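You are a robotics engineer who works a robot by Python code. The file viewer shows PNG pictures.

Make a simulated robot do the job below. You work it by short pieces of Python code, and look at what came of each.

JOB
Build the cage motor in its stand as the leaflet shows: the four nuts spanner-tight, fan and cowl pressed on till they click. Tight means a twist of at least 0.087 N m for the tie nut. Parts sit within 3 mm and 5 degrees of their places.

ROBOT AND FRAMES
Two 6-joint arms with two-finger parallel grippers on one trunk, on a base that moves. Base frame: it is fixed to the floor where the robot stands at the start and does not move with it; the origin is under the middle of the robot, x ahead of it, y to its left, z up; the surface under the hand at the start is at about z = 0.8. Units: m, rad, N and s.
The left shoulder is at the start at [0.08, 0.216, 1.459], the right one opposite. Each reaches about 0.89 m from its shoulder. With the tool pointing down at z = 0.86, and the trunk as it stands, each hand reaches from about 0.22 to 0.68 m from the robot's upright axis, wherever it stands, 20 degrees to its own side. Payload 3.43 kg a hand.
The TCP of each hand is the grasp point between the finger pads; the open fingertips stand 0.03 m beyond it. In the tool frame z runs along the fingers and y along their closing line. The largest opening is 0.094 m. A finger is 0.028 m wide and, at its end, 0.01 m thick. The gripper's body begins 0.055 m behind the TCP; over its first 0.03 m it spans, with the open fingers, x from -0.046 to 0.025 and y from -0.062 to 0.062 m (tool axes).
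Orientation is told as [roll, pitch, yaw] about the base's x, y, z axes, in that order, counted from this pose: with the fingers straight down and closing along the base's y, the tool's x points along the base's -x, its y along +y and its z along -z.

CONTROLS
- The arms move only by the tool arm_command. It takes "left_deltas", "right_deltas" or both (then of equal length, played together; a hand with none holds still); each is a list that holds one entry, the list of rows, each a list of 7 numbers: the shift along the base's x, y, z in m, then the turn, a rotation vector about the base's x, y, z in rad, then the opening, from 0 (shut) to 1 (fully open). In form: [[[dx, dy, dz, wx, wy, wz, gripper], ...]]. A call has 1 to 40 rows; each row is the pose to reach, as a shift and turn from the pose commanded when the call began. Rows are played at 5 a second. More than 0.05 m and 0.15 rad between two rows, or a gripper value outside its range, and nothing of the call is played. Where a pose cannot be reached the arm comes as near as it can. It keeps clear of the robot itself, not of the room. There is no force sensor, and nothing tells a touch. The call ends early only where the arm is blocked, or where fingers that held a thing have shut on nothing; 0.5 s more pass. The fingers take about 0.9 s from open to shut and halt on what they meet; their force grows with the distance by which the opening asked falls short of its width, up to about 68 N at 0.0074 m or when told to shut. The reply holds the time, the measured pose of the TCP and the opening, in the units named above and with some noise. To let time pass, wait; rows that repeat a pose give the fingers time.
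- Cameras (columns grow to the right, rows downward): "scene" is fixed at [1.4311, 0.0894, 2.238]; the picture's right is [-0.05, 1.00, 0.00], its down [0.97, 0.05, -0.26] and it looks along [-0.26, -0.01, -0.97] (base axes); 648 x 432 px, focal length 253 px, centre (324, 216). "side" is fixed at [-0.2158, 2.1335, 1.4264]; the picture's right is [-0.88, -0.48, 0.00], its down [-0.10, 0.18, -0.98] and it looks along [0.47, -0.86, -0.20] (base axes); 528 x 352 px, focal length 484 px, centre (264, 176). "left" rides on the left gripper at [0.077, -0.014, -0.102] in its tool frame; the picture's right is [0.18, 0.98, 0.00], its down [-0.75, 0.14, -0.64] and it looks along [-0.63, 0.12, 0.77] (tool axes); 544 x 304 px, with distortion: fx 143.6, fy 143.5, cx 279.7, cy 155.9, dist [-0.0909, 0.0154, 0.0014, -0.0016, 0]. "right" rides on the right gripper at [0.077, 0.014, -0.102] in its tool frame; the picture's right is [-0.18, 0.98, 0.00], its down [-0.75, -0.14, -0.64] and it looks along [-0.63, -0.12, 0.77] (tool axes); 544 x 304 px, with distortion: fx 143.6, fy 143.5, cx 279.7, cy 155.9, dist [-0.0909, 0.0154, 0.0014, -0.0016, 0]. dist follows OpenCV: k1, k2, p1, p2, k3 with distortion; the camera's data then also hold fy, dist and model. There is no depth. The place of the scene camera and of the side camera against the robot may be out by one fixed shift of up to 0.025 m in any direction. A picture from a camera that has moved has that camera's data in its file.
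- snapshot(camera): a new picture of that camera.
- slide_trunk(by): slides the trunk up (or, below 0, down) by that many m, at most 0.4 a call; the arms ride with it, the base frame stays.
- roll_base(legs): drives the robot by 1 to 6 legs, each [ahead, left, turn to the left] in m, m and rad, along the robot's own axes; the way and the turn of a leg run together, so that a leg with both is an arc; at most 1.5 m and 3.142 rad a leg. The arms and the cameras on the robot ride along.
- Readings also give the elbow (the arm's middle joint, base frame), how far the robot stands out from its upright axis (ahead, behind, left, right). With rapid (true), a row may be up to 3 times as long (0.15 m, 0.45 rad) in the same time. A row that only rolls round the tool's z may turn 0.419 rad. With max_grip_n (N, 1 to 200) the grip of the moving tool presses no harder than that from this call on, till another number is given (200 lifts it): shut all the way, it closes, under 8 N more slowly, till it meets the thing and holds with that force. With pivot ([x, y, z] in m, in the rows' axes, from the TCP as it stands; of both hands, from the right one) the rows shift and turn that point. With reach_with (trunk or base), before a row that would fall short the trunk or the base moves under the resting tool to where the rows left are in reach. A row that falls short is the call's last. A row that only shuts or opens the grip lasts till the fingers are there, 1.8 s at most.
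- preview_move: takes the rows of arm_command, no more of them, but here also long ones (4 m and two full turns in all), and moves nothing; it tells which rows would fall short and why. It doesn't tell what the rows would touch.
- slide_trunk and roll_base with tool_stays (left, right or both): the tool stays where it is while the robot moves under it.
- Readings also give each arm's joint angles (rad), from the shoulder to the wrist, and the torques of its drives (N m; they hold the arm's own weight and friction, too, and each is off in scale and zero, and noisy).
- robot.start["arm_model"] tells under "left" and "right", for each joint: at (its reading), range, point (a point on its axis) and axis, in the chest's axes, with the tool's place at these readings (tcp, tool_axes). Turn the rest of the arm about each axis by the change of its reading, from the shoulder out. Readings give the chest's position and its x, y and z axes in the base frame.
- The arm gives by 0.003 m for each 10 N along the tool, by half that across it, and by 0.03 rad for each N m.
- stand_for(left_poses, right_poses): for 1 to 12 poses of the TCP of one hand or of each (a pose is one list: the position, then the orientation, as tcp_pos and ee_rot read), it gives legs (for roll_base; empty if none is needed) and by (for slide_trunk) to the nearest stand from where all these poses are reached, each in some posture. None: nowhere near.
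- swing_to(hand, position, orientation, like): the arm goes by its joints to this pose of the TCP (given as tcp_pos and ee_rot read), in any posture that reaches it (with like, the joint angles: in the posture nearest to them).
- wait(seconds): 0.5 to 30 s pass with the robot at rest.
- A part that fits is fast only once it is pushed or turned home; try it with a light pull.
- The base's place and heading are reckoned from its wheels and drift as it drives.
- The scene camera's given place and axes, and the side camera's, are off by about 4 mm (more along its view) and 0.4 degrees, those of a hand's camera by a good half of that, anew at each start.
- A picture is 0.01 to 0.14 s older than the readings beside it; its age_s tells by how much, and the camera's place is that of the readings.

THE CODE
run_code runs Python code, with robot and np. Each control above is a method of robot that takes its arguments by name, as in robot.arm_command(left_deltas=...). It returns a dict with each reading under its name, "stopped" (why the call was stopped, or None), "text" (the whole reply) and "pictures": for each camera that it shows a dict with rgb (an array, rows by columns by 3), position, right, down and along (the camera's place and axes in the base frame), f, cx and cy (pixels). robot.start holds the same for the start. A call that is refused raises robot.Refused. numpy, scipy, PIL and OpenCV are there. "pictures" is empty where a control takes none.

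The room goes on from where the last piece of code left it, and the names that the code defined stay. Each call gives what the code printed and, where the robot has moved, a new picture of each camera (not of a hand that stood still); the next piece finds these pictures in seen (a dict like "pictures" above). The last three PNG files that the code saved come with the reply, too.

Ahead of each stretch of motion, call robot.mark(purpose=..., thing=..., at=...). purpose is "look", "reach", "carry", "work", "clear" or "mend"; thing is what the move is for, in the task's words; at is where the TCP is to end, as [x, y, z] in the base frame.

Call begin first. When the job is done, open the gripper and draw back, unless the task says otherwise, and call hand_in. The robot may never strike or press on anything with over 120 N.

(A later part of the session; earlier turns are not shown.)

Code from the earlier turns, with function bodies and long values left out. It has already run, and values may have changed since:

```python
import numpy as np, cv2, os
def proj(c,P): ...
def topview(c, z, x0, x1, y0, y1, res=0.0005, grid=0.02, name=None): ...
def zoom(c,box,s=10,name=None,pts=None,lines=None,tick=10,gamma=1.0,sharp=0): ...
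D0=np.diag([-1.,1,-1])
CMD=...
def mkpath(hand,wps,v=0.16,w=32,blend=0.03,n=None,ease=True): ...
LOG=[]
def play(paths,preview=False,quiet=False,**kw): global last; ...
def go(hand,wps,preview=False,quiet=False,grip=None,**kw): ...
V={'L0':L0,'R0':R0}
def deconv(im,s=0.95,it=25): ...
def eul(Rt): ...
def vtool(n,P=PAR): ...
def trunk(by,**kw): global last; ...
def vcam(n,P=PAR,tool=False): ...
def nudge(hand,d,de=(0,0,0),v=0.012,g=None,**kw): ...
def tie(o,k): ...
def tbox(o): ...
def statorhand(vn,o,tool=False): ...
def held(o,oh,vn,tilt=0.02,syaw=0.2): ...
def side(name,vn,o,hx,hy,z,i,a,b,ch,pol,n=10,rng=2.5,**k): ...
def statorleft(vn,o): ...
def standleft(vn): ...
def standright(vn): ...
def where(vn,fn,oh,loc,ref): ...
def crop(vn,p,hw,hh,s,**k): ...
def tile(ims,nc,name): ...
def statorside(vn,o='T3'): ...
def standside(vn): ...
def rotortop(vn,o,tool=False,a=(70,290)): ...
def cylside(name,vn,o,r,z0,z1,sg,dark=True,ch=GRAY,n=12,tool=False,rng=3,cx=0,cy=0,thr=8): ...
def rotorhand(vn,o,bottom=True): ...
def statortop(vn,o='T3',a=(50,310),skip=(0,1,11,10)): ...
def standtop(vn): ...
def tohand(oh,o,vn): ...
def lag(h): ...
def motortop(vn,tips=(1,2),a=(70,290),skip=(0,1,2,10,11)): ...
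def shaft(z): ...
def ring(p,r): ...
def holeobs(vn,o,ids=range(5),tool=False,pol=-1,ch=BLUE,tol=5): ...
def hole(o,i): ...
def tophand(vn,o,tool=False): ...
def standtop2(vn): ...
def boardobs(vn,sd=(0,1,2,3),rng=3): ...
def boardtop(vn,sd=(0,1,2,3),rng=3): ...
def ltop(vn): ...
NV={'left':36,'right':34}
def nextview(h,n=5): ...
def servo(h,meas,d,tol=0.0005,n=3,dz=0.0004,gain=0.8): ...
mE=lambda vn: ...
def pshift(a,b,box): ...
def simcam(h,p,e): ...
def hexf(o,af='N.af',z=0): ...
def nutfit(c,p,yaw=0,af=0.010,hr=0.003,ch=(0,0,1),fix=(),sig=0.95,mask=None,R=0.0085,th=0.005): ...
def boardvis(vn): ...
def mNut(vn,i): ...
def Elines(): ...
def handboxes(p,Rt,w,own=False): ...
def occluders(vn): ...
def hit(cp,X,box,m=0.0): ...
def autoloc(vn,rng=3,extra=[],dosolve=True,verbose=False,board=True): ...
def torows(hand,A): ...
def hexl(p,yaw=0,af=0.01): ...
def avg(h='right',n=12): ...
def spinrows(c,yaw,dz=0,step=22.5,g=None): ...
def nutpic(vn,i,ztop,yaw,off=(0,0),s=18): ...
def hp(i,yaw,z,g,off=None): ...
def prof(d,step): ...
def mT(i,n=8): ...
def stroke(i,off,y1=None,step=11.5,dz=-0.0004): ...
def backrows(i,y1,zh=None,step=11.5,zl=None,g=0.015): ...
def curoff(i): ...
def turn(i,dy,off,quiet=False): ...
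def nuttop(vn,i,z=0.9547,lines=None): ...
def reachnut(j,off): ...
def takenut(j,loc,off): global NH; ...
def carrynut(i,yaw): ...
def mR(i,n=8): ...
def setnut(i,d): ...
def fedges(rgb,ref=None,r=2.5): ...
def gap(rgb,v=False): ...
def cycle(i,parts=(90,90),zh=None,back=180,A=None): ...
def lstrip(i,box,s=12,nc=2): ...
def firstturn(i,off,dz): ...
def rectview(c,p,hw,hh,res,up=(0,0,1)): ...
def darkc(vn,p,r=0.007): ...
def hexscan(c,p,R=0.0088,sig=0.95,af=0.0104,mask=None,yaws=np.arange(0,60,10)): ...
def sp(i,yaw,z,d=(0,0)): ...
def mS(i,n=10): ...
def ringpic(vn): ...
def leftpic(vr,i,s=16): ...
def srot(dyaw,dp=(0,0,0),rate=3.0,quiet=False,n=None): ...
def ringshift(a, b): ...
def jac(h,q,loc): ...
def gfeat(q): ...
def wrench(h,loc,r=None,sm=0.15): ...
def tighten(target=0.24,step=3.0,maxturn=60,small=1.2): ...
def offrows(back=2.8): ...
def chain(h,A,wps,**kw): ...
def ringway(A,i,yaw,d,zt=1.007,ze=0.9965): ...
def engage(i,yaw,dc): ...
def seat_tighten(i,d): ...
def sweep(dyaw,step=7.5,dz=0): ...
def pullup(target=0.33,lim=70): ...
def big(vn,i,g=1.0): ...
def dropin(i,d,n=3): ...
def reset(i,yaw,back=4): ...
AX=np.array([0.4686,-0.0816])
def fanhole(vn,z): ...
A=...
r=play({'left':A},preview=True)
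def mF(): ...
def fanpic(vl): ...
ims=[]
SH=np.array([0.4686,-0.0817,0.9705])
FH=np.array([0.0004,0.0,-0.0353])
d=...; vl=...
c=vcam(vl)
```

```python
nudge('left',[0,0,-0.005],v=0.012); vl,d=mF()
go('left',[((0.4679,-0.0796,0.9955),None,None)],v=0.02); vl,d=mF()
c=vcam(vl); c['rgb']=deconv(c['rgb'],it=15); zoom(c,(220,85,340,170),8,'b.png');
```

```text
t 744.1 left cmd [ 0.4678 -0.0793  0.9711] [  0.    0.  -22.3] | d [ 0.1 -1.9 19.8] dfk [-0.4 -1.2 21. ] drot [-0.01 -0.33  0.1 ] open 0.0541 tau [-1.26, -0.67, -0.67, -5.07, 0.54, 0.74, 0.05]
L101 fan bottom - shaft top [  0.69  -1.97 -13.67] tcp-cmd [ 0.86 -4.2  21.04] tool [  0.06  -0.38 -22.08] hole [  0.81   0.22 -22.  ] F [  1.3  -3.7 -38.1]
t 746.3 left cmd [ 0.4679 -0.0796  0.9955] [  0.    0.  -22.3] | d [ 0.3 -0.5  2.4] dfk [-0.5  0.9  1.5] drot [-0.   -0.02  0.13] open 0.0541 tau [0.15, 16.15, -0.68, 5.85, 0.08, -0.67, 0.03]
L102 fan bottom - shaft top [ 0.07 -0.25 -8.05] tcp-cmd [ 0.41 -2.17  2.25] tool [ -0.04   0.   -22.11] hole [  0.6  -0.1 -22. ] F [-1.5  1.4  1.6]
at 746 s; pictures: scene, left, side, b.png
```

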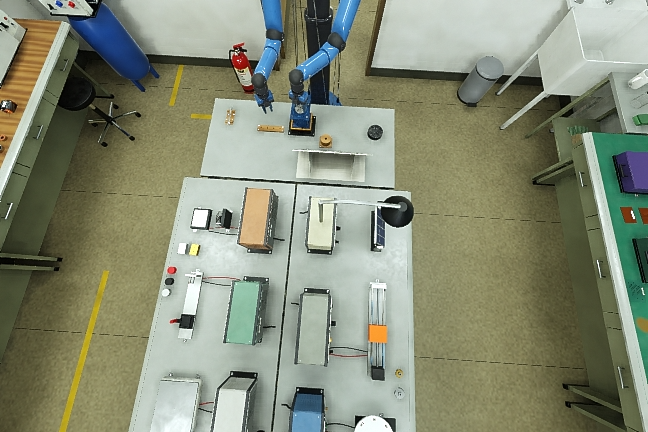

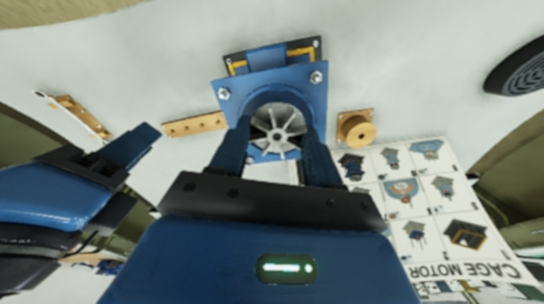

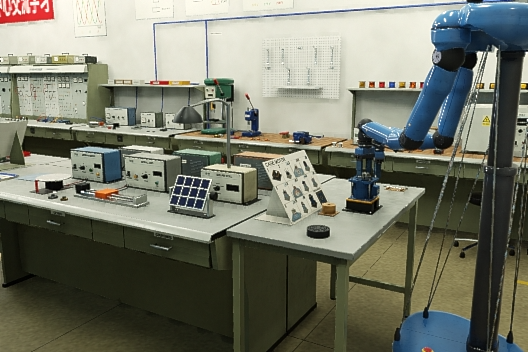

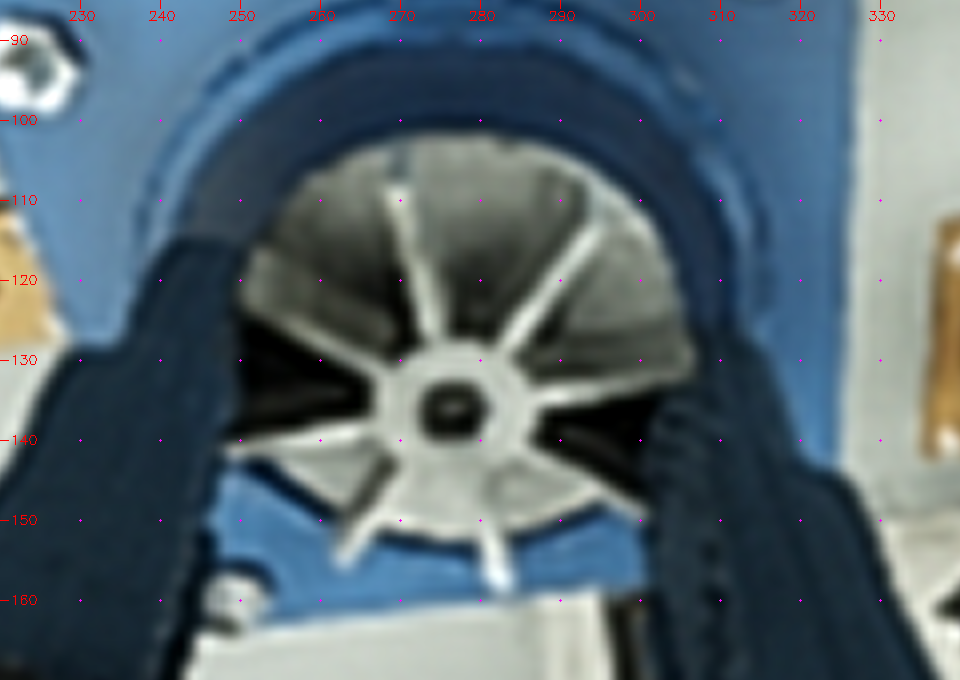

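```python
import inspect
vn,d=mF(); vr=fanpic(vn)
c=vcam(vn); zoom(c,(200,60,380,220),6,'b.png')
c=vcam(vr); zoom(c,(330,110,544,260),5,'c.png')
for l in LOG[-14:]:
    print(type(l), (l if not isinstance(l,dict) else {k:l[k] for k in ('t','left_tcp_pos','left_ee_rot','left_opening','stopped') if k in l}))
```

```text
5, 0.9926]\nleft_ee_rot: [-0.003, 0.0, -0.386]\nleft_opening: 0.0541\nleft_joint angles: [-0.648, 0.384, 0.0, 1.346, 0.003, -1.731, 0.262]\nleft_joint torques: [1.04, 6.24, -0.77, -0.53, -0.24, 0.24, 0.05]\nleft_elbow: [0.2153, 0.1142, 1.1823]\nright_tcp_pos: [0.4569, -0.2776, 0.9533]\nright_ee_rot: [-0.002, -0.002, 0.469]\nright_opening: 0.0274\nright_joint angles: [0.162, 0.075, 0.0, 1.651, -0.002, -1.726, -0.628]\nright_joint torques: [-0.13, 9.25, -0.42, 7.09, 0.03, -0.22, 0.06]\nright_elbow: [0.1428, -0.2256, 1.142]\nleft joints allow a turn about the tool's z of: [3.142, -2.618]\ntrunk travel left (down, up): [-0.835, 0.005]\nrobot x, y, heading: [0.0022, -0.0013, -0.003]\nstands out: [0.522, 0.332, 0.314, 0.331]\nchest position: [-0.0033, -0.0008, 1.503]\nchest axes: [[1.0, 0.0, 0.002], [0.0, 1.0, -0.0002], [-0.002, 0.0002, 1.0]]", 't': 742.2, 'left_tcp_pos': [0.4679, -0.0805, 0.9926], 'left_ee_rot': [-0.003, 0.0, -0.386], 'left_opening': 0.0541, 'left_joint angles': [-0.648, 0.384, 0.0, 1.346, 0.003, -1.731, 0.262], 'left_joint torques': [1.04, 6.24, -0.77, -0.53, -0.24, 0.24, 0.05], 'left_elbow': [0.2153, 0.1142, 1.1823], 'right_tcp_pos': [0.4569, -0.2776, 0.9533], 'right_ee_rot': [-0.002, -0.002, 0.469], 'right_opening': 0.0274, 'right_joint angles': [0.162, 0.075, 0.0, 1.651, -0.002, -1.726, -0.628], 'right_joint torques': [-0.13, 9.25, -0.42, 7.09, 0.03, -0.22, 0.06], 'right_elbow': [0.1428, -0.2256, 1.142], "left joints allow a turn about the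 tool's z of": [3.142, -2.618], 'trunk travel left (down, up)': [-0.835, 0.005], 'robot x, y, heading': [0.0022, -0.0013, -0.003], 'stands out': [0.522, 0.332, 0.314, 0.331], 'chest position': [-0.0033, -0.0008, 1.503], 'chest axes': [[1.0, 0.0, 0.002], [0.0, 1.0, -0.0002], [-0.002, 0.0002, 1.0]]})
<class 'tuple'> ({'left': {'p': array([ 0.4678, -0.0793,  0.9761]), 'e': array([  0. ,   0. , -22.3]), 'g': 0.0}, 'right': {'p': array([ 0.46 , -0.275,  0.95 ]), 'e': array([ 0.,  0., 27.]), 'g': 0.2978723404255319}}, {'stopped': None, 'text': "t: 743.0\nleft_tcp_pos: [0.4679, -0.0808, 0.9926]\nleft_ee_rot: [-0.003, 0.001, -0.386]\nleft_opening: 0.0541\nleft_joint angles: [-0.648, 0.389, 0.0, 1.339, 0.005, -1.73, 0.26]\nleft_joint torques: [0.63, 4.08, -1.03, -2.11, -0.21, 0.5, 0.07]\nleft_elbow: [0.2182, 0.1166, 1.1832]\nright_tcp_pos: [0.4559, -0.2764, 0.9538]\nright_ee_rot: [-0.002, -0.002, 0.469]\nright_opening: 0.0274\nright_joint angles: [0.162, 0.075, 0.0, 1.651, -0.002, -1.726, -0.628]\nright_joint torques: [0.0, 9.11, -0.13, 6.96, 0.02, -0.16, 0.03]\nright_elbow: [0.1425, -0.2262, 1.1418]\nleft joints allow a turn about the tool's z of: [3.142, -2.618]\ntrunk travel left (down, up): [-0.835, 0.005]\nrobot x, y, heading: [0.0022, -0.0013, -0.003]\nstands out: [0.522, 0.332, 0.314, 0.331]\nchest position: [-0.0044, 0.0005, 1.5042]\nchest axes: [[1.0, 0.0001, 0.0028], [-0.0001, 1.0, -0.0005], [-0.0028, 0.0005, 1.0]]", 't': 743.0, 'left_tcp_pos': [0.4679, -0.0808, 0.9926], 'left_ee_rot': [-0.003, 0.001, -0.386], 'left_opening': 0.0541, 'left_joint angles': [-0.648, 0.389, 0.0, 1.339, 0.005, -1.73, 0.26], 'left_joint torques': [0.63, 4.08, -1.03, -2.11, -0.21, 0.5, 0.07], 'left_elbow': [0.2182, 0.1166, 1.1832], 'right_tcp_pos': [0.4559, -0.2764, 0.9538], 'right_ee_rot': [-0.002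, -0.002, 0.469], 'right_opening': 0.0274, 'right_joint angles': [0.162, 0.075, 0.0, 1.651, -0.002, -1.726, -0.628], 'right_joint torques': [0.0, 9.11, -0.13, 6.96, 0.02, -0.16, 0.03], 'right_elbow': [0.1425, -0.2262, 1.1418], "left joints allow a turn about the tool's z of": [3.142, -2.618], 'trunk travel left (down, up)': [-0.835, 0.005], 'robot x, y, heading': [0.0022, -0.0013, -0.003], 'stands out': [0.522, 0.332, 0.314, 0.331], 'chest position': [-0.0044, 0.0005, 1.5042], 'chest axes': [[1.0, 0.0001, 0.0028], [-0.0001, 1.0, -0.0005], [-0.0028, 0.0005, 1.0]]})
<class 'tuple'> ({'left': {'p': array([ 0.4678, -0.0793,  0.9711]), 'e': array([  0. ,   0. , -22.3]), 'g': 0.0}, 'right': {'p': array([ 0.46 , -0.275,  0.95 ]), 'e': array([ 0.,  0., 27.]), 'g': 0.2978723404255319}}, {'stopped': None, 'text': "t: 744.1\nleft_tcp_pos: [0.4679, -0.0812, 0.9909]\nleft_ee_rot: [0.002, -0.006, -0.385]\nleft_opening: 0.0541\nleft_joint angles: [-0.653, 0.389, 0.0, 1.335, -0.002, -1.723, 0.265]\nleft_joint torques: [-1.26, -0.67, -0.67, -5.07, 0.54, 0.74, 0.05]\nleft_elbow: [0.218, 0.1124, 1.1845]\nright_tcp_pos: [0.4558, -0.2767, 0.9551]\nright_ee_rot: [-0.004, -0.002, 0.469]\nright_opening: 0.0274\nright_joint angles: [0.162, 0.075, 0.0, 1.651, 0.0, -1.726, -0.628]\nright_joint torques: [-0.11, 9.18, -0.21, 7.12, 0.03, -0.24, 0.06]\nright_elbow: [0.1457, -0.2258, 1.1446]\nleft joints allow a turn about the tool's z of: [3.142, -2.618]\ntrunk travel left (down, up): [-0.835, 0.005]\nrobot x, y, heading: [0.0022, -0.0012, -0.003]\nstands out: [0.521, 0.332, 0.315, 0.331]\nchest position: [-0.0048, 0.0025, 1.5044]\nchest axes: [[1.0, 0.0002, 0.0036], [-0.0002, 1.0, -0.0011], [-0.0036, 0.0011, 1.0]]", 't': 744.1, 'left_tcp_pos': [0.4679, -0.0812, 0.9909], 'left_ee_rot': [0.002, -0.006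, -0.385], 'left_opening': 0.0541, 'left_joint angles': [-0.653, 0.389, 0.0, 1.335, -0.002, -1.723, 0.265], 'left_joint torques': [-1.26, -0.67, -0.67, -5.07, 0.54, 0.74, 0.05], 'left_elbow': [0.218, 0.1124, 1.1845], 'right_tcp_pos': [0.4558, -0.2767, 0.9551], 'right_ee_rot': [-0.004, -0.002, 0.469], 'right_opening': 0.0274, 'right_joint angles': [0.162, 0.075, 0.0, 1.651, 0.0, -1.726, -0.628], 'right_joint torques': [-0.11, 9.18, -0.21, 7.12, 0.03, -0.24, 0.06], 'right_elbow': [0.1457, -0.2258, 1.1446], "left joints allow a turn about the tool's z of": [3.142, -2.618], 'trunk travel left (down, up)': [-0.835, 0.005], 'robot x, y, heading': [0.0022, -0.0012, -0.003], 'stands out': [0.521, 0.332, 0.315, 0.331], 'chest position': [-0.0048, 0.0025, 1.5044], 'chest axes': [[1.0, 0.0002, 0.0036], [-0.0002, 1.0, -0.0011], [-0.0036, 0.0011, 1.0]]})
<class 'tuple'> ({'left': {'p': array([ 0.4679, -0.0796,  0.9955]), 'e': array([  0. ,   0. , -22.3]), 'g': 0.0}, 'right': {'p': array([ 0.46 , -0.275,  0.95 ]), 'e': array([ 0.,  0., 27.]), 'g': 0.2978723404255319}}, {'stopped': None, 'text': "t: 746.3\nleft_tcp_pos: [0.4682, -0.0801, 0.9979]\nleft_ee_rot: [-0.001, -0.001, -0.387]\nleft_opening: 0.0541\nleft_joint angles: [-0.651, 0.379, 0.0, 1.375, 0.0, -1.754, 0.264]\nleft_joint torques: [0.15, 16.15, -0.68, 5.85, 0.08, -0.67, 0.03]\nleft_elbow: [0.2132, 0.1117, 1.1795]\nright_tcp_pos: [0.4588, -0.2768, 0.954]\nright_ee_rot: [-0.002, 0.0, 0.469]\nright_opening: 0.0274\nright_joint angles: [0.162, 0.077, 0.0, 1.653, -0.002, -1.73, -0.628]\nright_joint torques: [-0.23, 8.77, -0.09, 6.91, 0.03, -0.14, 0.06]\nright_elbow: [0.1457, -0.2258, 1.1446]\nleft joints allow a turn about the tool's z of: [3.142, -2.618]\ntrunk travel left (down, up): [-0.835, 0.005]\nrobot x, y, heading: [0.0021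, -0.0012, -0.003]\nstands out: [0.521, 0.332, 0.314, 0.332]\nchest position: [-0.0003, 0.0009, 1.5031]\nchest axes: [[1.0, 0.0001, 0.0002], [-0.0001, 1.0, 0.0], [-0.0002, 0.0, 1.0]]", 't': 746.3, 'left_tcp_pos': [0.4682, -0.0801, 0.9979], 'left_ee_rot': [-0.001, -0.001, -0.387], 'left_opening': 0.0541, 'left_joint angles': [-0.651, 0.379, 0.0, 1.375, 0.0, -1.754, 0.264], 'left_joint torques': [0.15, 16.15, -0.68, 5.85, 0.08, -0.67, 0.03], 'left_elbow': [0.2132, 0.1117, 1.1795], 'right_tcp_pos': [0.4588, -0.2768, 0.954], 'right_ee_rot': [-0.002, 0.0, 0.469], 'right_opening': 0.0274, 'right_joint angles': [0.162, 0.077, 0.0, 1.653, -0.002, -1.73, -0.628], 'right_joint torques': [-0.23, 8.77, -0.09, 6.91, 0.03, -0.14, 0.06], 'right_elbow': [0.1457, -0.2258, 1.1446], "left joints allow a turn about the tool's z of": [3.142, -2.618], 'trunk travel left (down, up)': [-0.835, 0.005], 'robot x, y, heading': [0.0021, -0.0012, -0.003], 'stands out': [0.521, 0.332, 0.314, 0.332], 'chest position': [-0.0003, 0.0009, 1.5031], 'chest axes': [[1.0, 0.0001, 0.0002], [-0.0001, 1.0, 0.0], [-0.0002, 0.0, 1.0]]})
at 746 s; pictures: a.png, b.png, c.png
```

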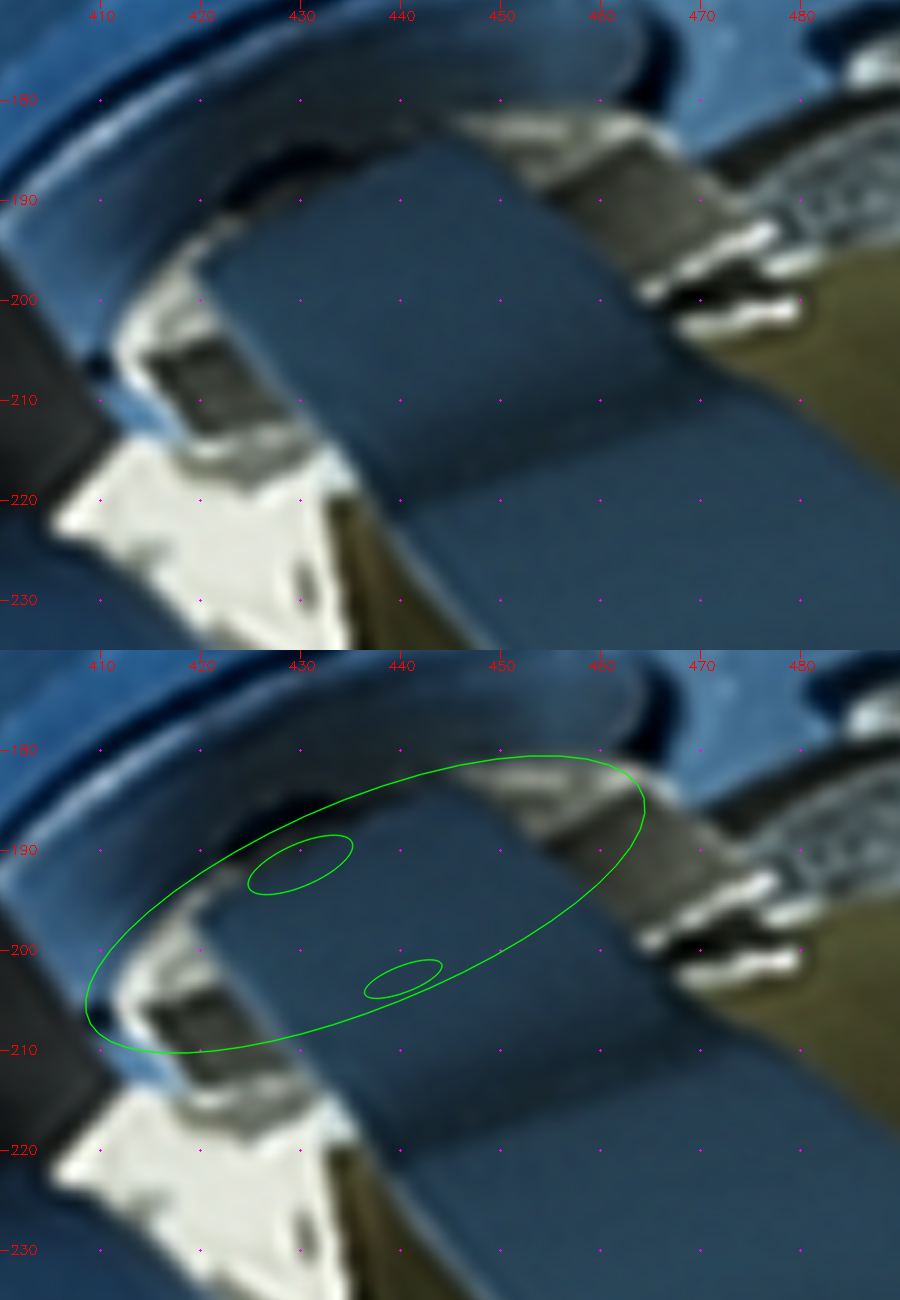

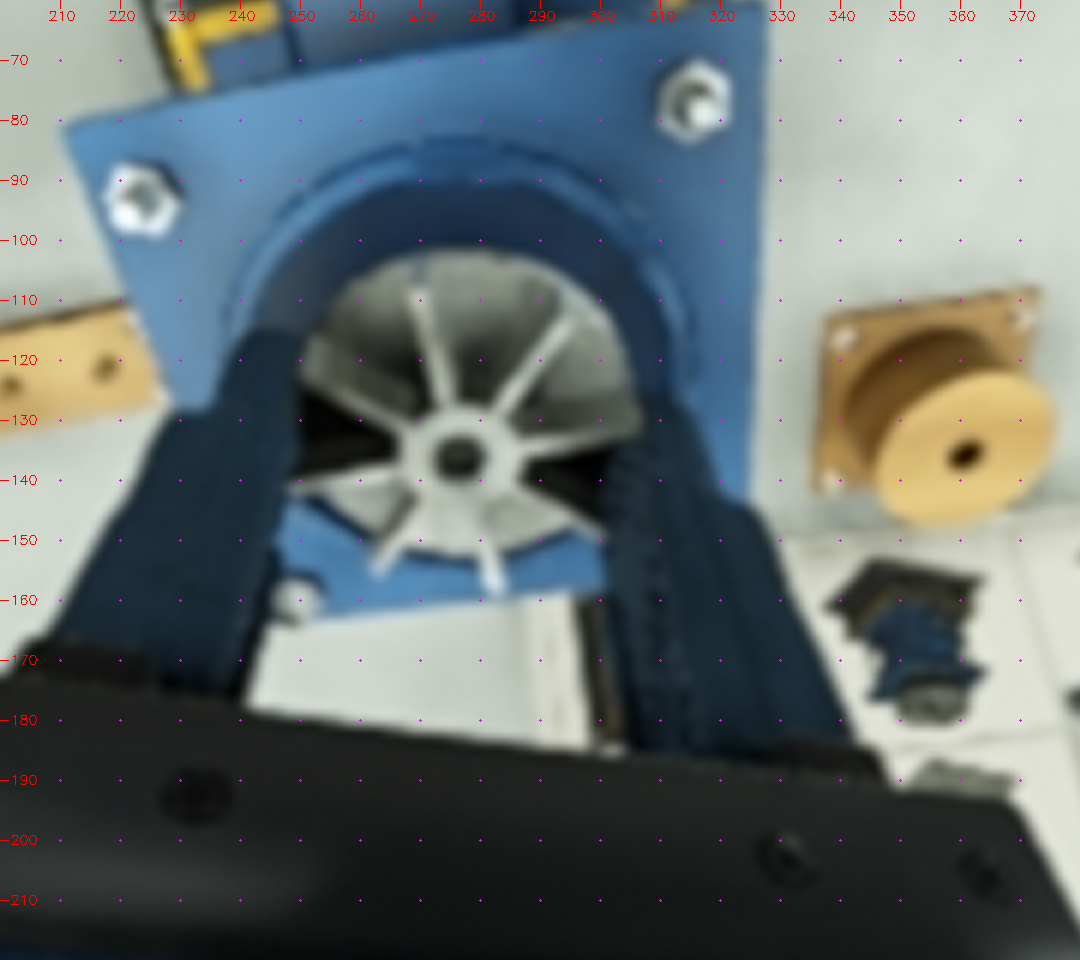

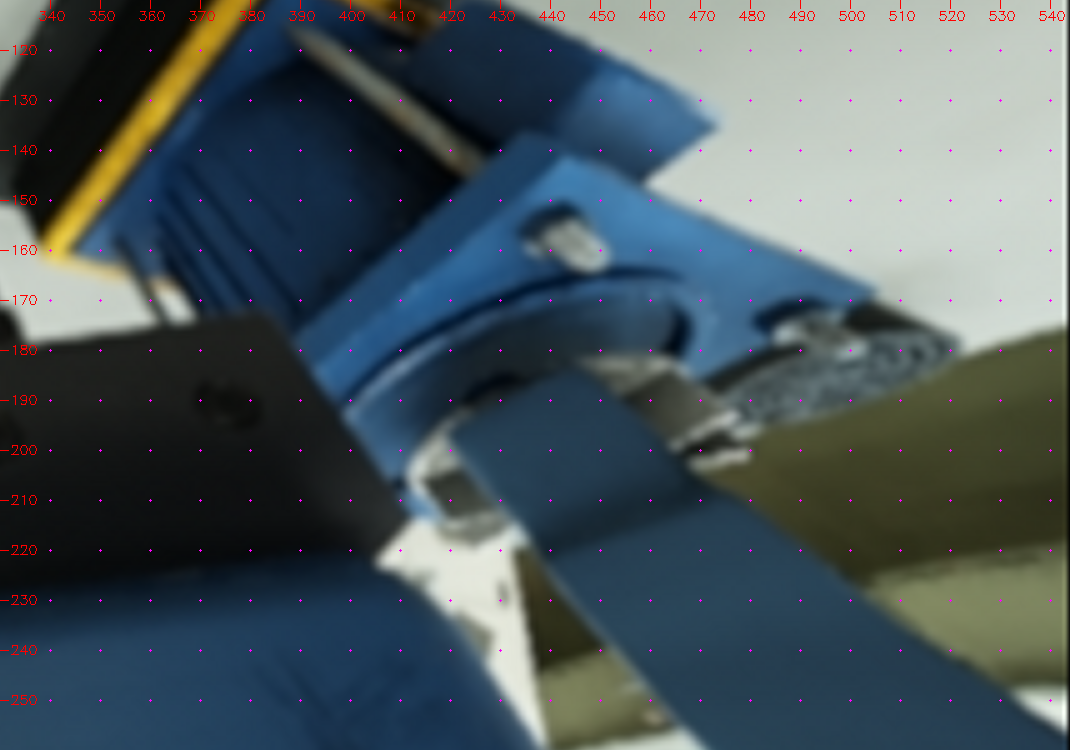

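```python
print(NV)
ims=[]
for i in range(95,NV['left']):
    vn='L%d'%i
    p,Rt=vtool(vn); d=p+Rt@D0@FH-SH
    print(vn,(d*1000).round(2),eul(Rt).round(2),(fanhole(vn,-0.022)*1000).round(2))
    c=vcam(vn); c['rgb']=deconv(c['rgb'],it=15); ims.append(zoom(c,(258,120,296,152),9))
tile(ims,4,'a.png')
for cm,r in LOG[-12:]:
    print(r['t'],cm['left']['p'].round(4),r['left_tcp_pos'],wrench('left',FH,r).round(2))
```

```text
{'left': 104, 'right': 190}
L95 [-0.09 -0.29  1.61] [ -0.01   0.09 -22.15] [  0.42  -0.12 -22.  ]
L96 [ 0.05 -0.21 -4.27] [ -0.12   0.09 -22.18] [  0.4   -0.13 -22.  ]
L97 [  0.55  -1.   -13.23] [ -0.16   0.03 -22.14] [  1.41  -1.04 -22.  ]
L98 [  0.54  -0.87 -13.48] [ -0.13  -0.06 -22.15] [  1.29  -0.91 -22.  ]
L99 [  0.7   -0.97 -13.68] [ -0.1    0.02 -22.16] [  1.33  -0.91 -22.  ]
L100 [  0.71  -1.26 -13.59] [ -0.11   0.04 -22.17] [  1.42  -0.83 -22.  ]
L101 [  0.69  -1.97 -13.67] [  0.06  -0.38 -22.08] [  0.81   0.22 -22.  ]
L102 [ 0.07 -0.25 -8.05] [ -0.04   0.   -22.11] [  0.6  -0.1 -22. ]
L103 [ 0.07 -0.25 -7.99] [ -0.04   0.02 -22.13] [  0.6  -0.1 -22. ]
730.0 [0.5373 0.1748 0.8325] [0.5371, 0.1741, 0.8319] [-1.17  0.54  2.04 -0.16  0.16 -0.1 ]
731.2 [0.5376 0.175  0.833 ] [0.5377, 0.1758, 0.8348] [-1.15 -0.07  1.98 -0.    0.1  -0.01]
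734.7 [ 0.4679 -0.0808  1.009 ] [0.4682, -0.0809, 1.0091] [-0.25  0.49  0.91 -0.15  0.12  0.  ]
735.8 [ 0.4671 -0.08    1.0068] [0.466, -0.0806, 1.0076] [-0.37  0.67  0.58 -0.08  0.04 -0.  ]
736.6 [ 0.4678 -0.0794  1.0062] [0.4685, -0.0803, 1.0064] [ 0.   -0.58  0.95  0.11  0.13  0.06]
738.3 [ 0.4678 -0.0793  1.0001] [0.4672, -0.0792, 1.0004] [-0.27 -0.05  0.95  0.18  0.08  0.01]
740.0 [ 0.4678 -0.0793  0.9881] [0.468, -0.0806, 0.9927] [ 0.97  1.07 -4.64  0.06  0.2  -0.  ]
741.1 [ 0.4678 -0.0793  0.9841] [0.4678, -0.0804, 0.9927] [  0.68   1.6  -12.06  -0.     0.19  -0.07]
742.2 [ 0.4678 -0.0793  0.9801] [0.4679, -0.0805, 0.9926] [  2.06   0.59 -21.99  -0.07   0.1   -0.02]
743.0 [ 0.4678 -0.0793  0.9761] [0.4679, -0.0808, 0.9926] [  2.58  -0.48 -27.67  -0.01   0.06  -0.  ]
744.1 [ 0.4678 -0.0793  0.9711] [0.4679, -0.0812, 0.9909] [  1.27  -3.71 -38.08   0.04  -0.02  -0.02]
746.3 [ 0.4679 -0.0796  0.9955] [0.4682, -0.0801, 0.9979] [-1.53  1.39  1.6   0.02  0.13 -0.04]
at 746 s; pictures: a.png
```

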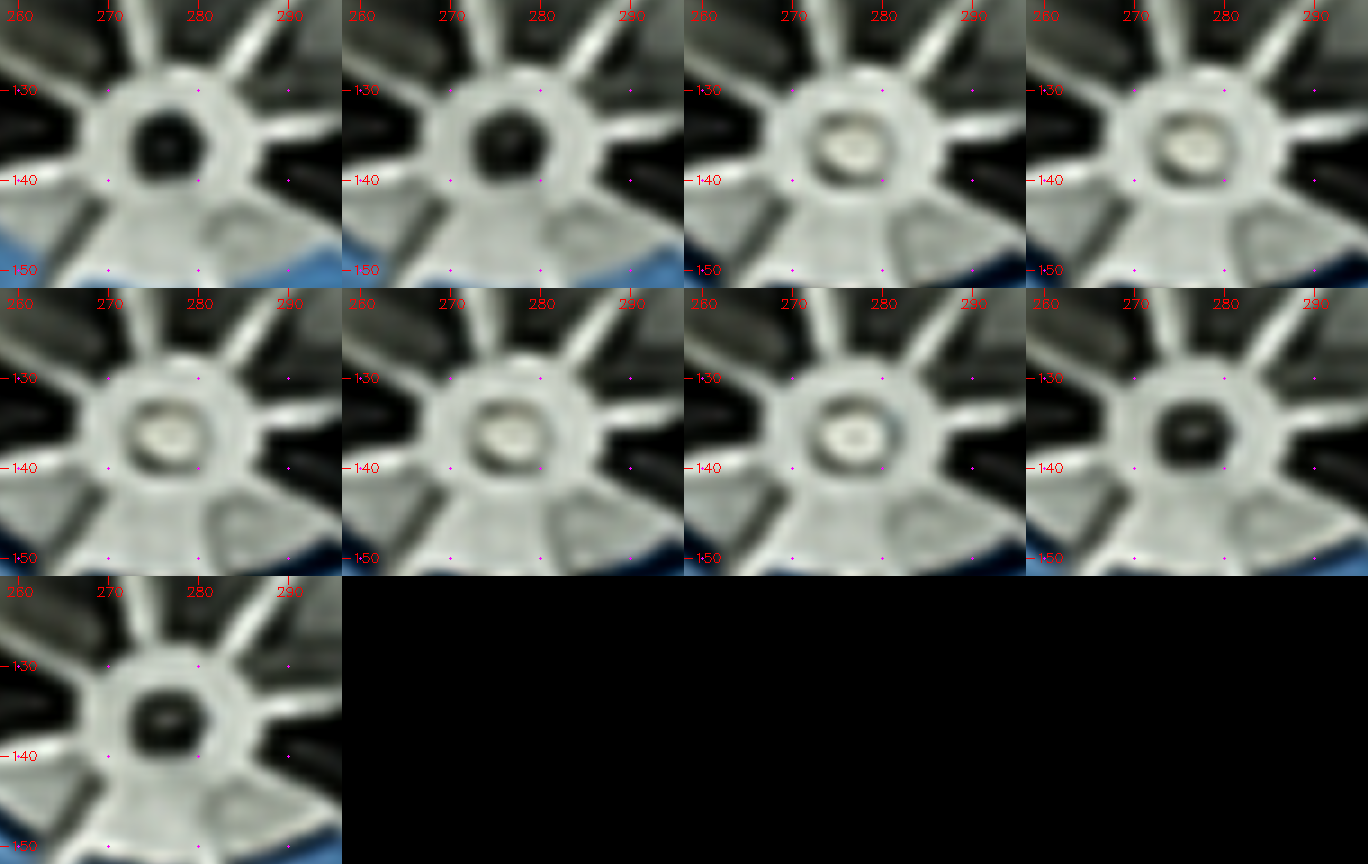

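```python
for i in range(170,190):
    vn='R%d'%i
    if vn in V:
        try:
            c=vcam(vn); print(vn,np.array(c['position']).round(3),proj(c,SH).round(1),round(np.linalg.norm(c['position']-SH),3))
        except Exception as ex: print(vn,ex)
```

```text
R170 [ 0.435 -0.106  1.073] [341.9 -20.9] 0.111
R171 [ 0.444 -0.127  1.073] [192.9 -45.3] 0.114
R172 [ 0.435 -0.106  1.079] [334.3 -25.3] 0.116
R173 [ 0.436 -0.107  1.078] [333.5 -26.1] 0.115
R174 [ 0.437 -0.107  1.076] [331.  -31.5] 0.113
R175 [ 0.437 -0.107  1.073] [332.6 -33.3] 0.11
R176 [ 0.441 -0.113  1.073] [289.9 -75.2] 0.11
R177 [ 0.406 -0.047  1.08 ] [178.8  69.5] 0.131
R178 [ 0.407 -0.047  1.078] [176.   69.6] 0.128
R179 [ 0.407 -0.046  1.078] [175.6  69.2] 0.129
R180 [ 0.407 -0.047  1.075] [171.6  63.9] 0.126
R181 [ 0.407 -0.047  1.073] [170.1  65. ] 0.125
R182 [ 0.404 -0.041  1.073] [180.4  96.1] 0.128
R183 [ 0.346 -0.54   0.941] [-10000. -10000.] 0.476
R184 [ 0.349 -0.539  0.934] [-10000. -10000.] 0.475
R185 [ 0.389 -0.298  1.048] [440.9 203.5] 0.243
R186 [ 0.389 -0.298  1.048] [440.9 203.2] 0.243
R187 [ 0.389 -0.299  1.048] [441.3 203.3] 0.243
R188 [ 0.386 -0.297  1.049] [437.6 203.5] 0.244
R189 [ 0.389 -0.298  1.049] [440.2 202.9] 0.243
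at 746 s; pictures: none, as the robot has not moved
```

```python
cands=[]
for vn in V:
    try:
        k=int(vn[1:])
    except: continue
    if (vn[0]=='L' and 55<=k<=94) or (vn[0]=='R' and 100<=k<=186):
        c=vcam(vn); u=proj(c,SH); dd=c['position']-SH; D=np.linalg.norm(dd)
        if 15<u[0]<530 and 10<u[1]<295 and D<0.3:
            oc=any(hit(c['position'],np.array([SH,SH-[0,0,.015]]),b,0.002).any() for b in occluders(vn))
            if not oc: cands.append((vn,round(D,3),round(np.degrees(np.arcsin(dd[2]/D))),u.round().tolist()))
print(cands)
```

```text
[('R100', np.float64(0.128), 55, [352.0, 115.0]), ('R101', np.float64(0.129), 55, [353.0, 114.0]), ('R102', np.float64(0.13), 76, [319.0, 62.0]), ('R106', np.float64(0.168), 47, [226.0, 154.0]), ('R107', np.float64(0.163), 46, [228.0, 157.0]), ('R108', np.float64(0.163), 45, [226.0, 158.0]), ('R109', np.float64(0.16), 44, [225.0, 161.0]), ('R110', np.float64(0.156), 43, [223.0, 164.0]), ('R111', np.float64(0.138), 50, [353.0, 133.0]), ('R112', np.float64(0.157), 43, [223.0, 163.0]), ('R113', np.float64(0.157), 43, [223.0, 162.0]), ('R114', np.float64(0.157), 43, [223.0, 162.0]), ('R115', np.float64(0.156), 43, [224.0, 163.0]), ('R116', np.float64(0.156), 43, [223.0, 163.0]), ('R117', np.float64(0.156), 43, [223.0, 164.0]), ('R118', np.float64(0.157), 43, [224.0, 163.0]), ('R119', np.float64(0.156), 43, [223.0, 163.0]), ('R130', np.float64(0.132), 68, [211.0, 44.0]), ('R131', np.float64(0.126), 59, [174.0, 31.0]), ('R132', np.float64(0.123), 58, [170.0, 30.0]), ('R133', np.float64(0.121), 58, [168.0, 29.0]), ('R134', np.float64(0.124), 56, [169.0, 61.0]), ('R135', np.float64(0.126), 55, [173.0, 77.0]), ('R137', np.float64(0.124), 55, [170.0, 67.0]), ('R139', np.float64(0.125), 55, [171.0, 71.0]), ('R140', np.float64(0.135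), 68, [206.0, 39.0]), ('R145', np.float64(0.129), 53, [185.0, 101.0]), ('R146', np.float64(0.129), 53, [185.0, 102.0]), ('R152', np.float64(0.112), 64, [363.0, 48.0]), ('R161', np.float64(0.112), 64, [363.0, 49.0]), ('R177', np.float64(0.131), 57, [179.0, 70.0]), ('R178', np.float64(0.128), 56, [176.0, 70.0]), ('R179', np.float64(0.129), 56, [176.0, 69.0]), ('R180', np.float64(0.126), 56, [172.0, 64.0]), ('R181', np.float64(0.125), 55, [170.0, 65.0]), ('R182', np.float64(0.128), 53, [180.0, 96.0]), ('L93', np.float64(0.157), 62, [278.0, 127.0]), ('L94', np.float64(0.156), 61, [278.0, 129.0])]
at 746 s; pictures: none, as the robot has not moved
```

```python
ims=[]
for vn in ['R106','R110','R113','R117','R111','R185','R186','R145']:
    c=vcam(vn); c['rgb']=deconv(c['rgb'],it=25)
    p0=np.r_[SH[:2],0.959]
    im=rectview(c,p0,0.016,0.02,0.0001).copy()
    im=(255*(im/255.)**0.7).astype(np.uint8)
    a=p0-c['position']; a/=np.linalg.norm(a); r=np.cross(a,[0,0,1]); r/=np.linalg.norm(r); dn=np.cross(a,r); D=np.linalg.norm(p0-c['position'])
    def pr(X):
        X=X-c['position']; return np.c_[(X@r/(X@a)*D+0.016)/0.0001,(X@dn/(X@a)*D+0.02)/0.0001]
    im2=im.copy()
    for z,rr,col in [(0.9705,0.004,(0,255,0)),(0.957,0.006,(255,0,0)),(0.9545,0.006,(255,255,0)),(0.9497,0.009,(0,255,255))]:
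        cv2.polylines(im2,[np.round(pr(ring(np.r_[SH[:2],z],rr))).astype(np.int32)],True,col,1)
    cv2.putText(im,vn,(5,15),0,.5,(255,0,0),1)
    ims+= [im,im2]
tile(ims,4,'a.png')
```

```text
at 746 s; pictures: a.png
```

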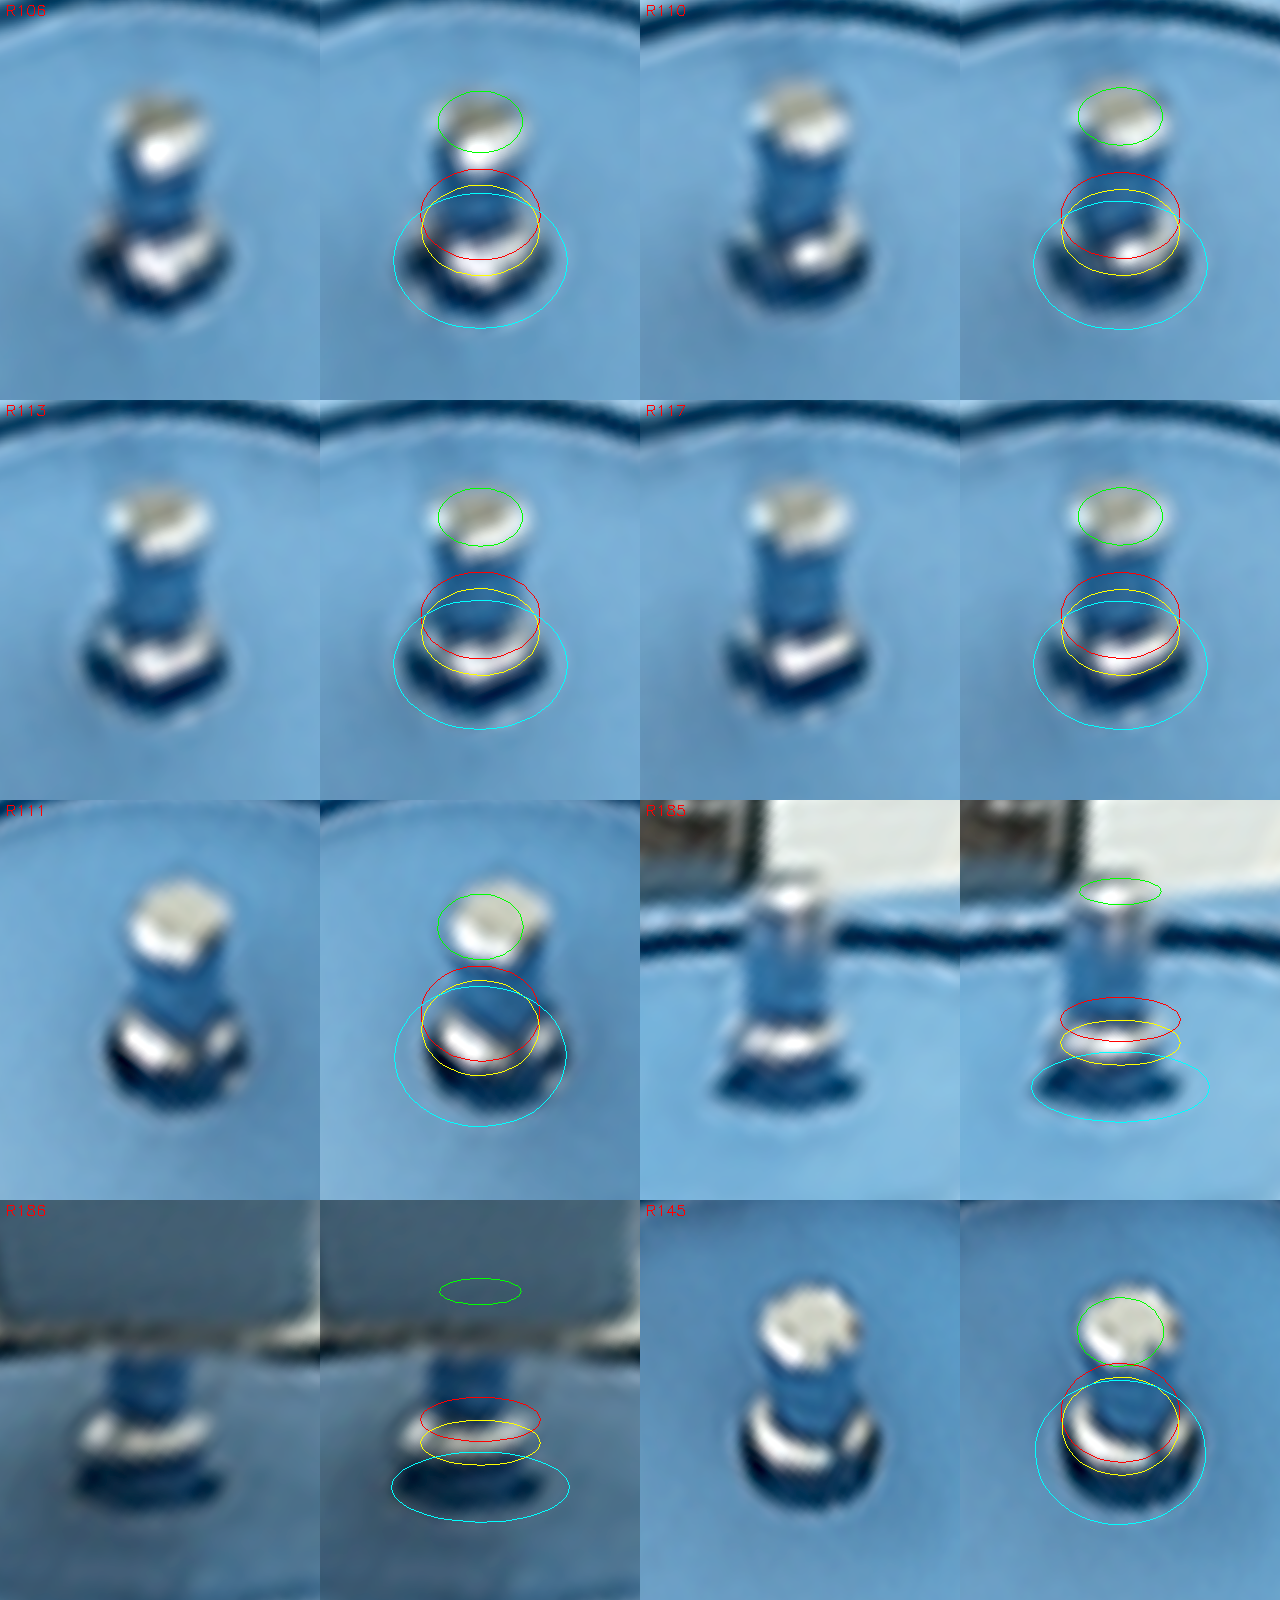

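```python
robot.mark(purpose='work',thing='fan',at=[0.4678,-0.0794,1.012])
go('left',[((0.4678,-0.0794,1.012),None,None)],v=0.03)
vn,d=mF(); vr=fanpic(vn)
```

```text
t 747.8 left cmd [ 0.4678 -0.0794  1.012 ] [  0.    0.  -22.3] | d [ 0.3 -1.4  2.7] dfk [-0.2 -1.7  3.2] drot [-0.03 -0.04  0.07] open 0.0541 tau [-0.19, 17.21, -0.88, 6.05, 0.1, -0.27, 0.06]
L104 fan bottom - shaft top [-0.25 -0.88  8.68] tcp-cmd [ 0.19 -2.99  2.48] tool [ -0.06  -0.   -22.18] hole [  0.53  -0.09 -22.  ] F [-0.4 -0.   1.4]
at 748 s; pictures: scene, left, side, a.png
```

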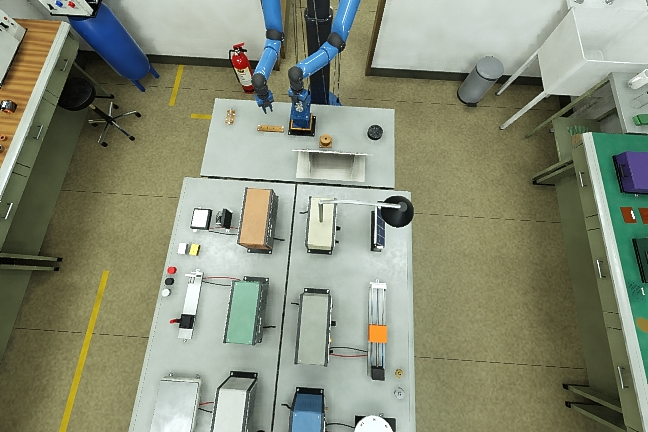

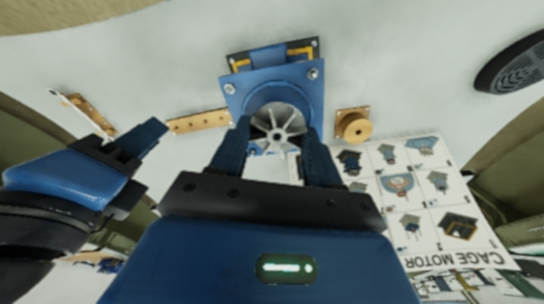

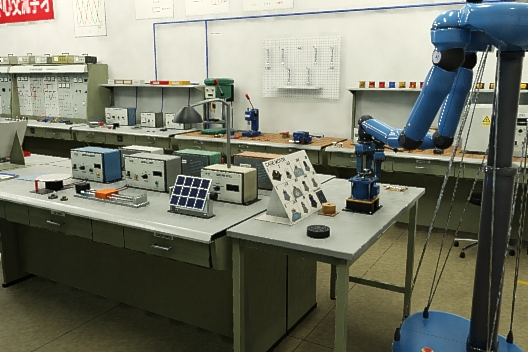

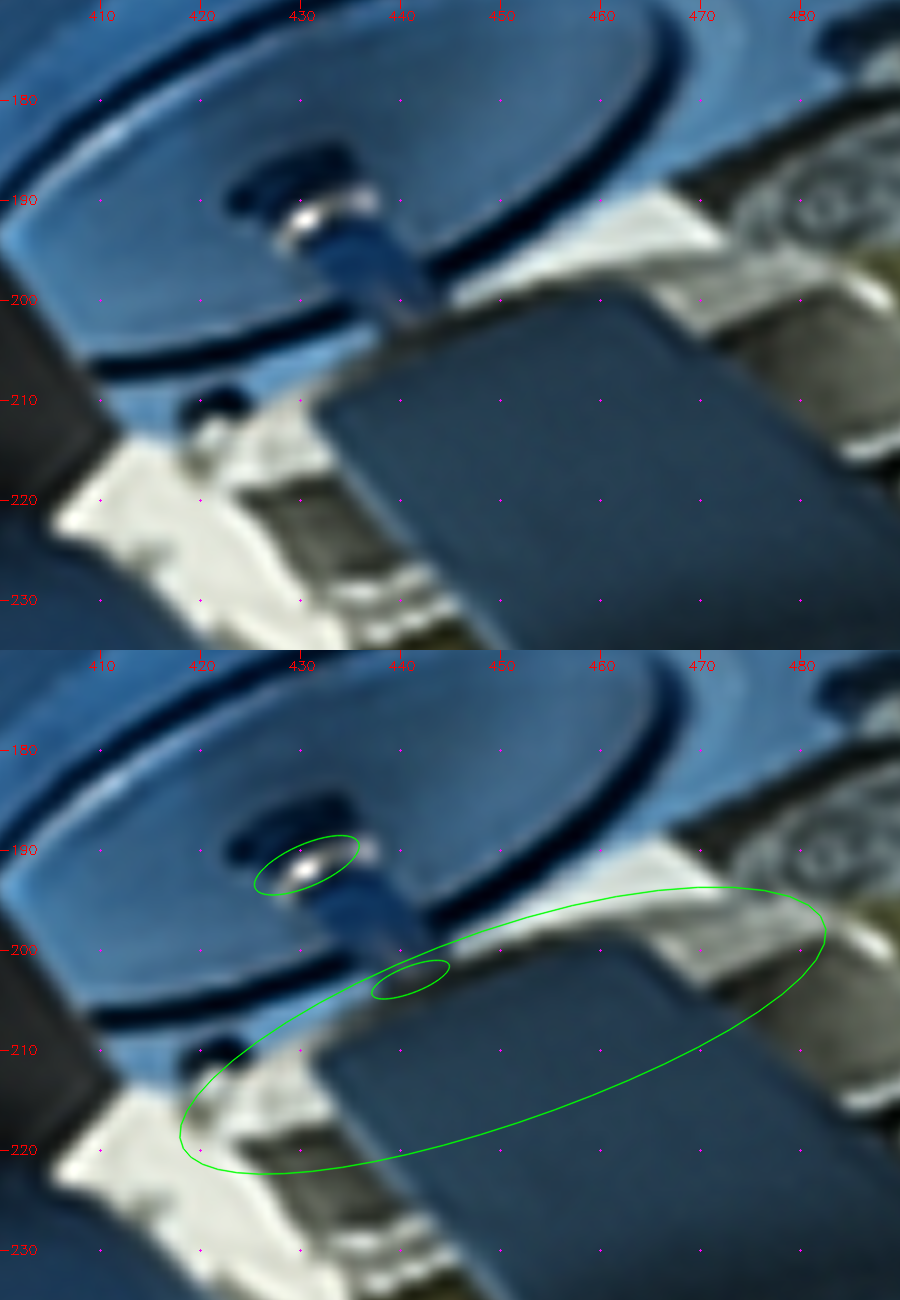

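```python
robot.mark(purpose='work',thing='fan',at=[0.4680,-0.0794,0.991])
for z in (0.9955,0.9925,0.9900):
    go('left',[((0.4680,-0.0794,z),None,None)],v=0.015,quiet=True)
    vn,d=mF(); F=wrench('left',FH)
    if F[2]<-4 or np.hypot(*F[:2])>4: break
vr=fanpic(vn)
```

```text
L105 fan bottom - shaft top [-0.4  -0.55 -7.93] tcp-cmd [-0.2  -2.65  2.37] tool [ -0.05  -0.08 -22.15] hole [  0.62  -0.1  -22.  ] F [-2.   0.5  0.2]
L106 fan bottom - shaft top [  0.14  -0.15 -10.84] tcp-cmd [ 0.42 -2.22  2.46] tool [ -0.16   0.02 -22.18] hole [  1.58   0.12 -22.  ] F [-0.4  2.2 -1.1]
L107 fan bottom - shaft top [  0.35  -0.17 -12.75] tcp-cmd [ 0.62 -2.26  3.05] tool [ -0.11   0.02 -22.18] hole [  1.92  -0.07 -22.  ] F [ 0.   1.6 -2.1]
at 751 s; pictures: scene, left, side, a.png
```

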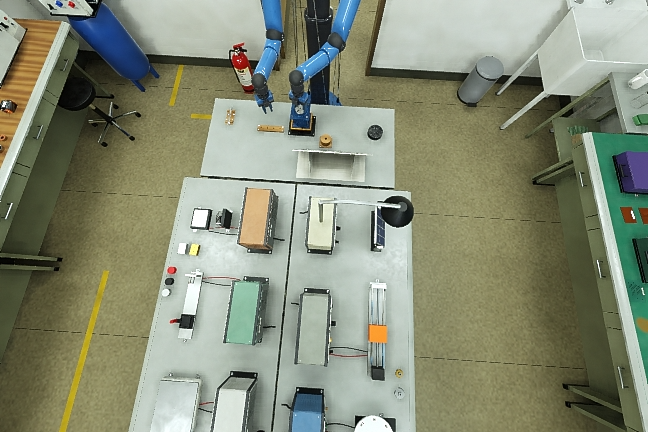

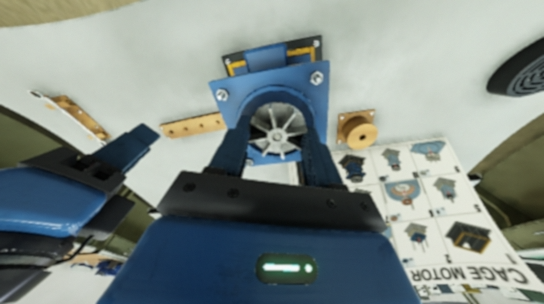

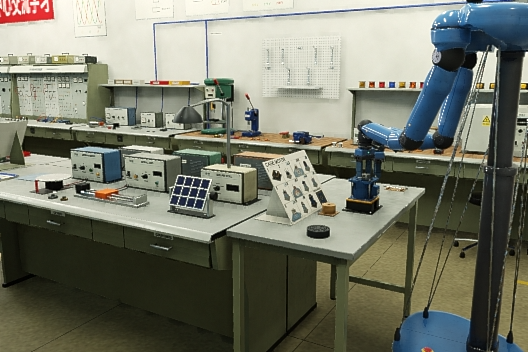

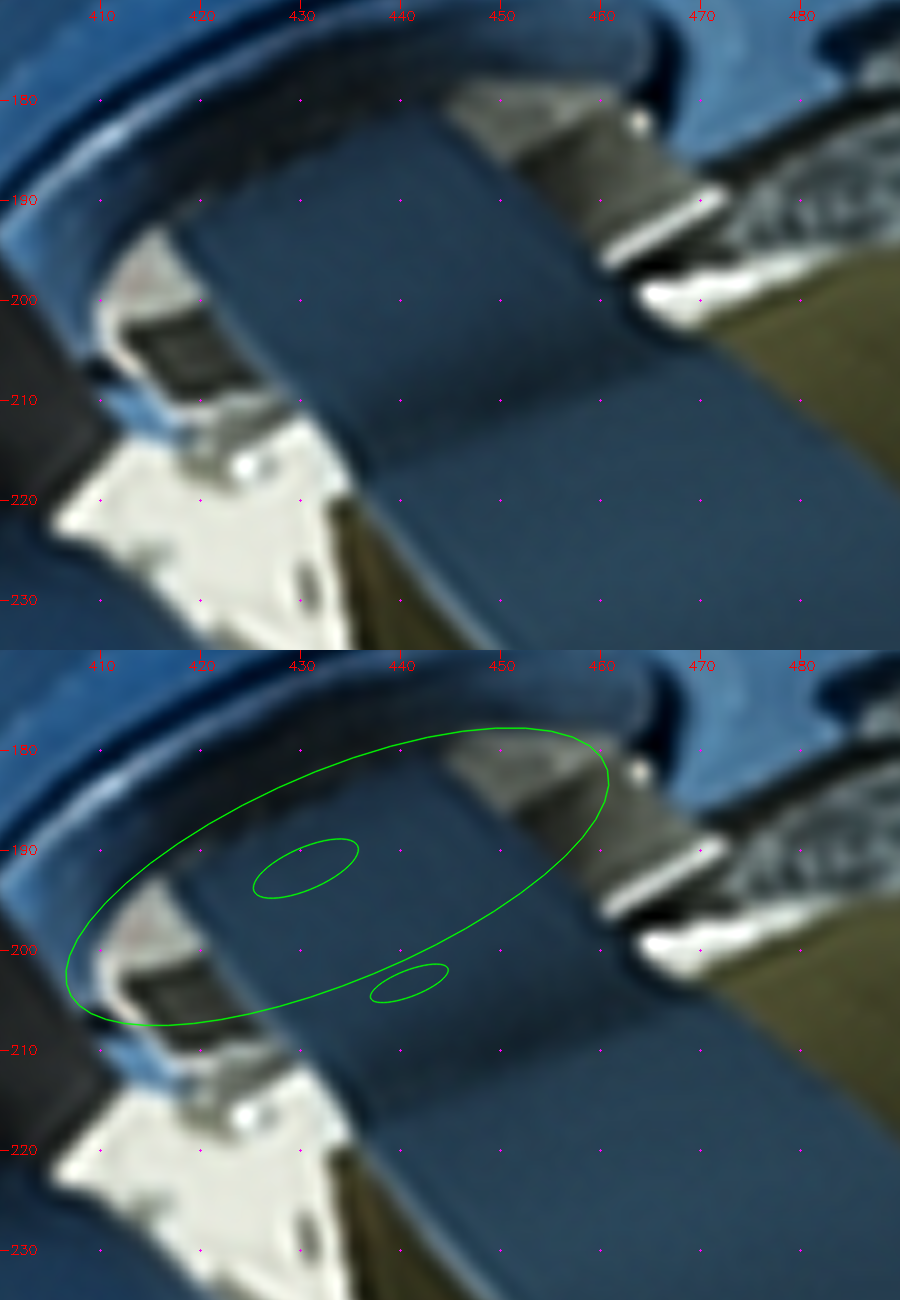

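```python
robot.mark(purpose='work',thing='fan',at=[0.4680,-0.0794,0.990])
for z in (0.9865,0.980):
    go('left',[((0.4680,-0.0794,z),None,None)],v=0.015,quiet=True)
    vn,d=mF(); print(wrench('left',FH).round(2),last['left_tcp_pos'])
vr=fanpic(vn)
```

```text
L108 fan bottom - shaft top [  0.85  -1.28 -13.57] tcp-cmd [ 1.   -3.22  5.73] tool [ -0.27  -0.24 -22.13] hole [  1.16  -0.95 -22.  ] F [-1.   0.9 -9.6]
[-1.03  0.93 -9.62  0.14  0.01  0.02] [0.4685, -0.0805, 0.9914]
L109 fan bottom - shaft top [  0.6   -1.39 -13.72] tcp-cmd [ 0.61 -3.37 12.07] tool [ -0.13  -0.44 -22.13] hole [  1.05  -0.89 -22.  ] F [ -1.4  -0.5 -19. ]
[ -1.38  -0.52 -19.03   0.04  -0.14   0.04] [0.4682, -0.0807, 0.9914]
at 753 s; pictures: scene, side, a.png
```

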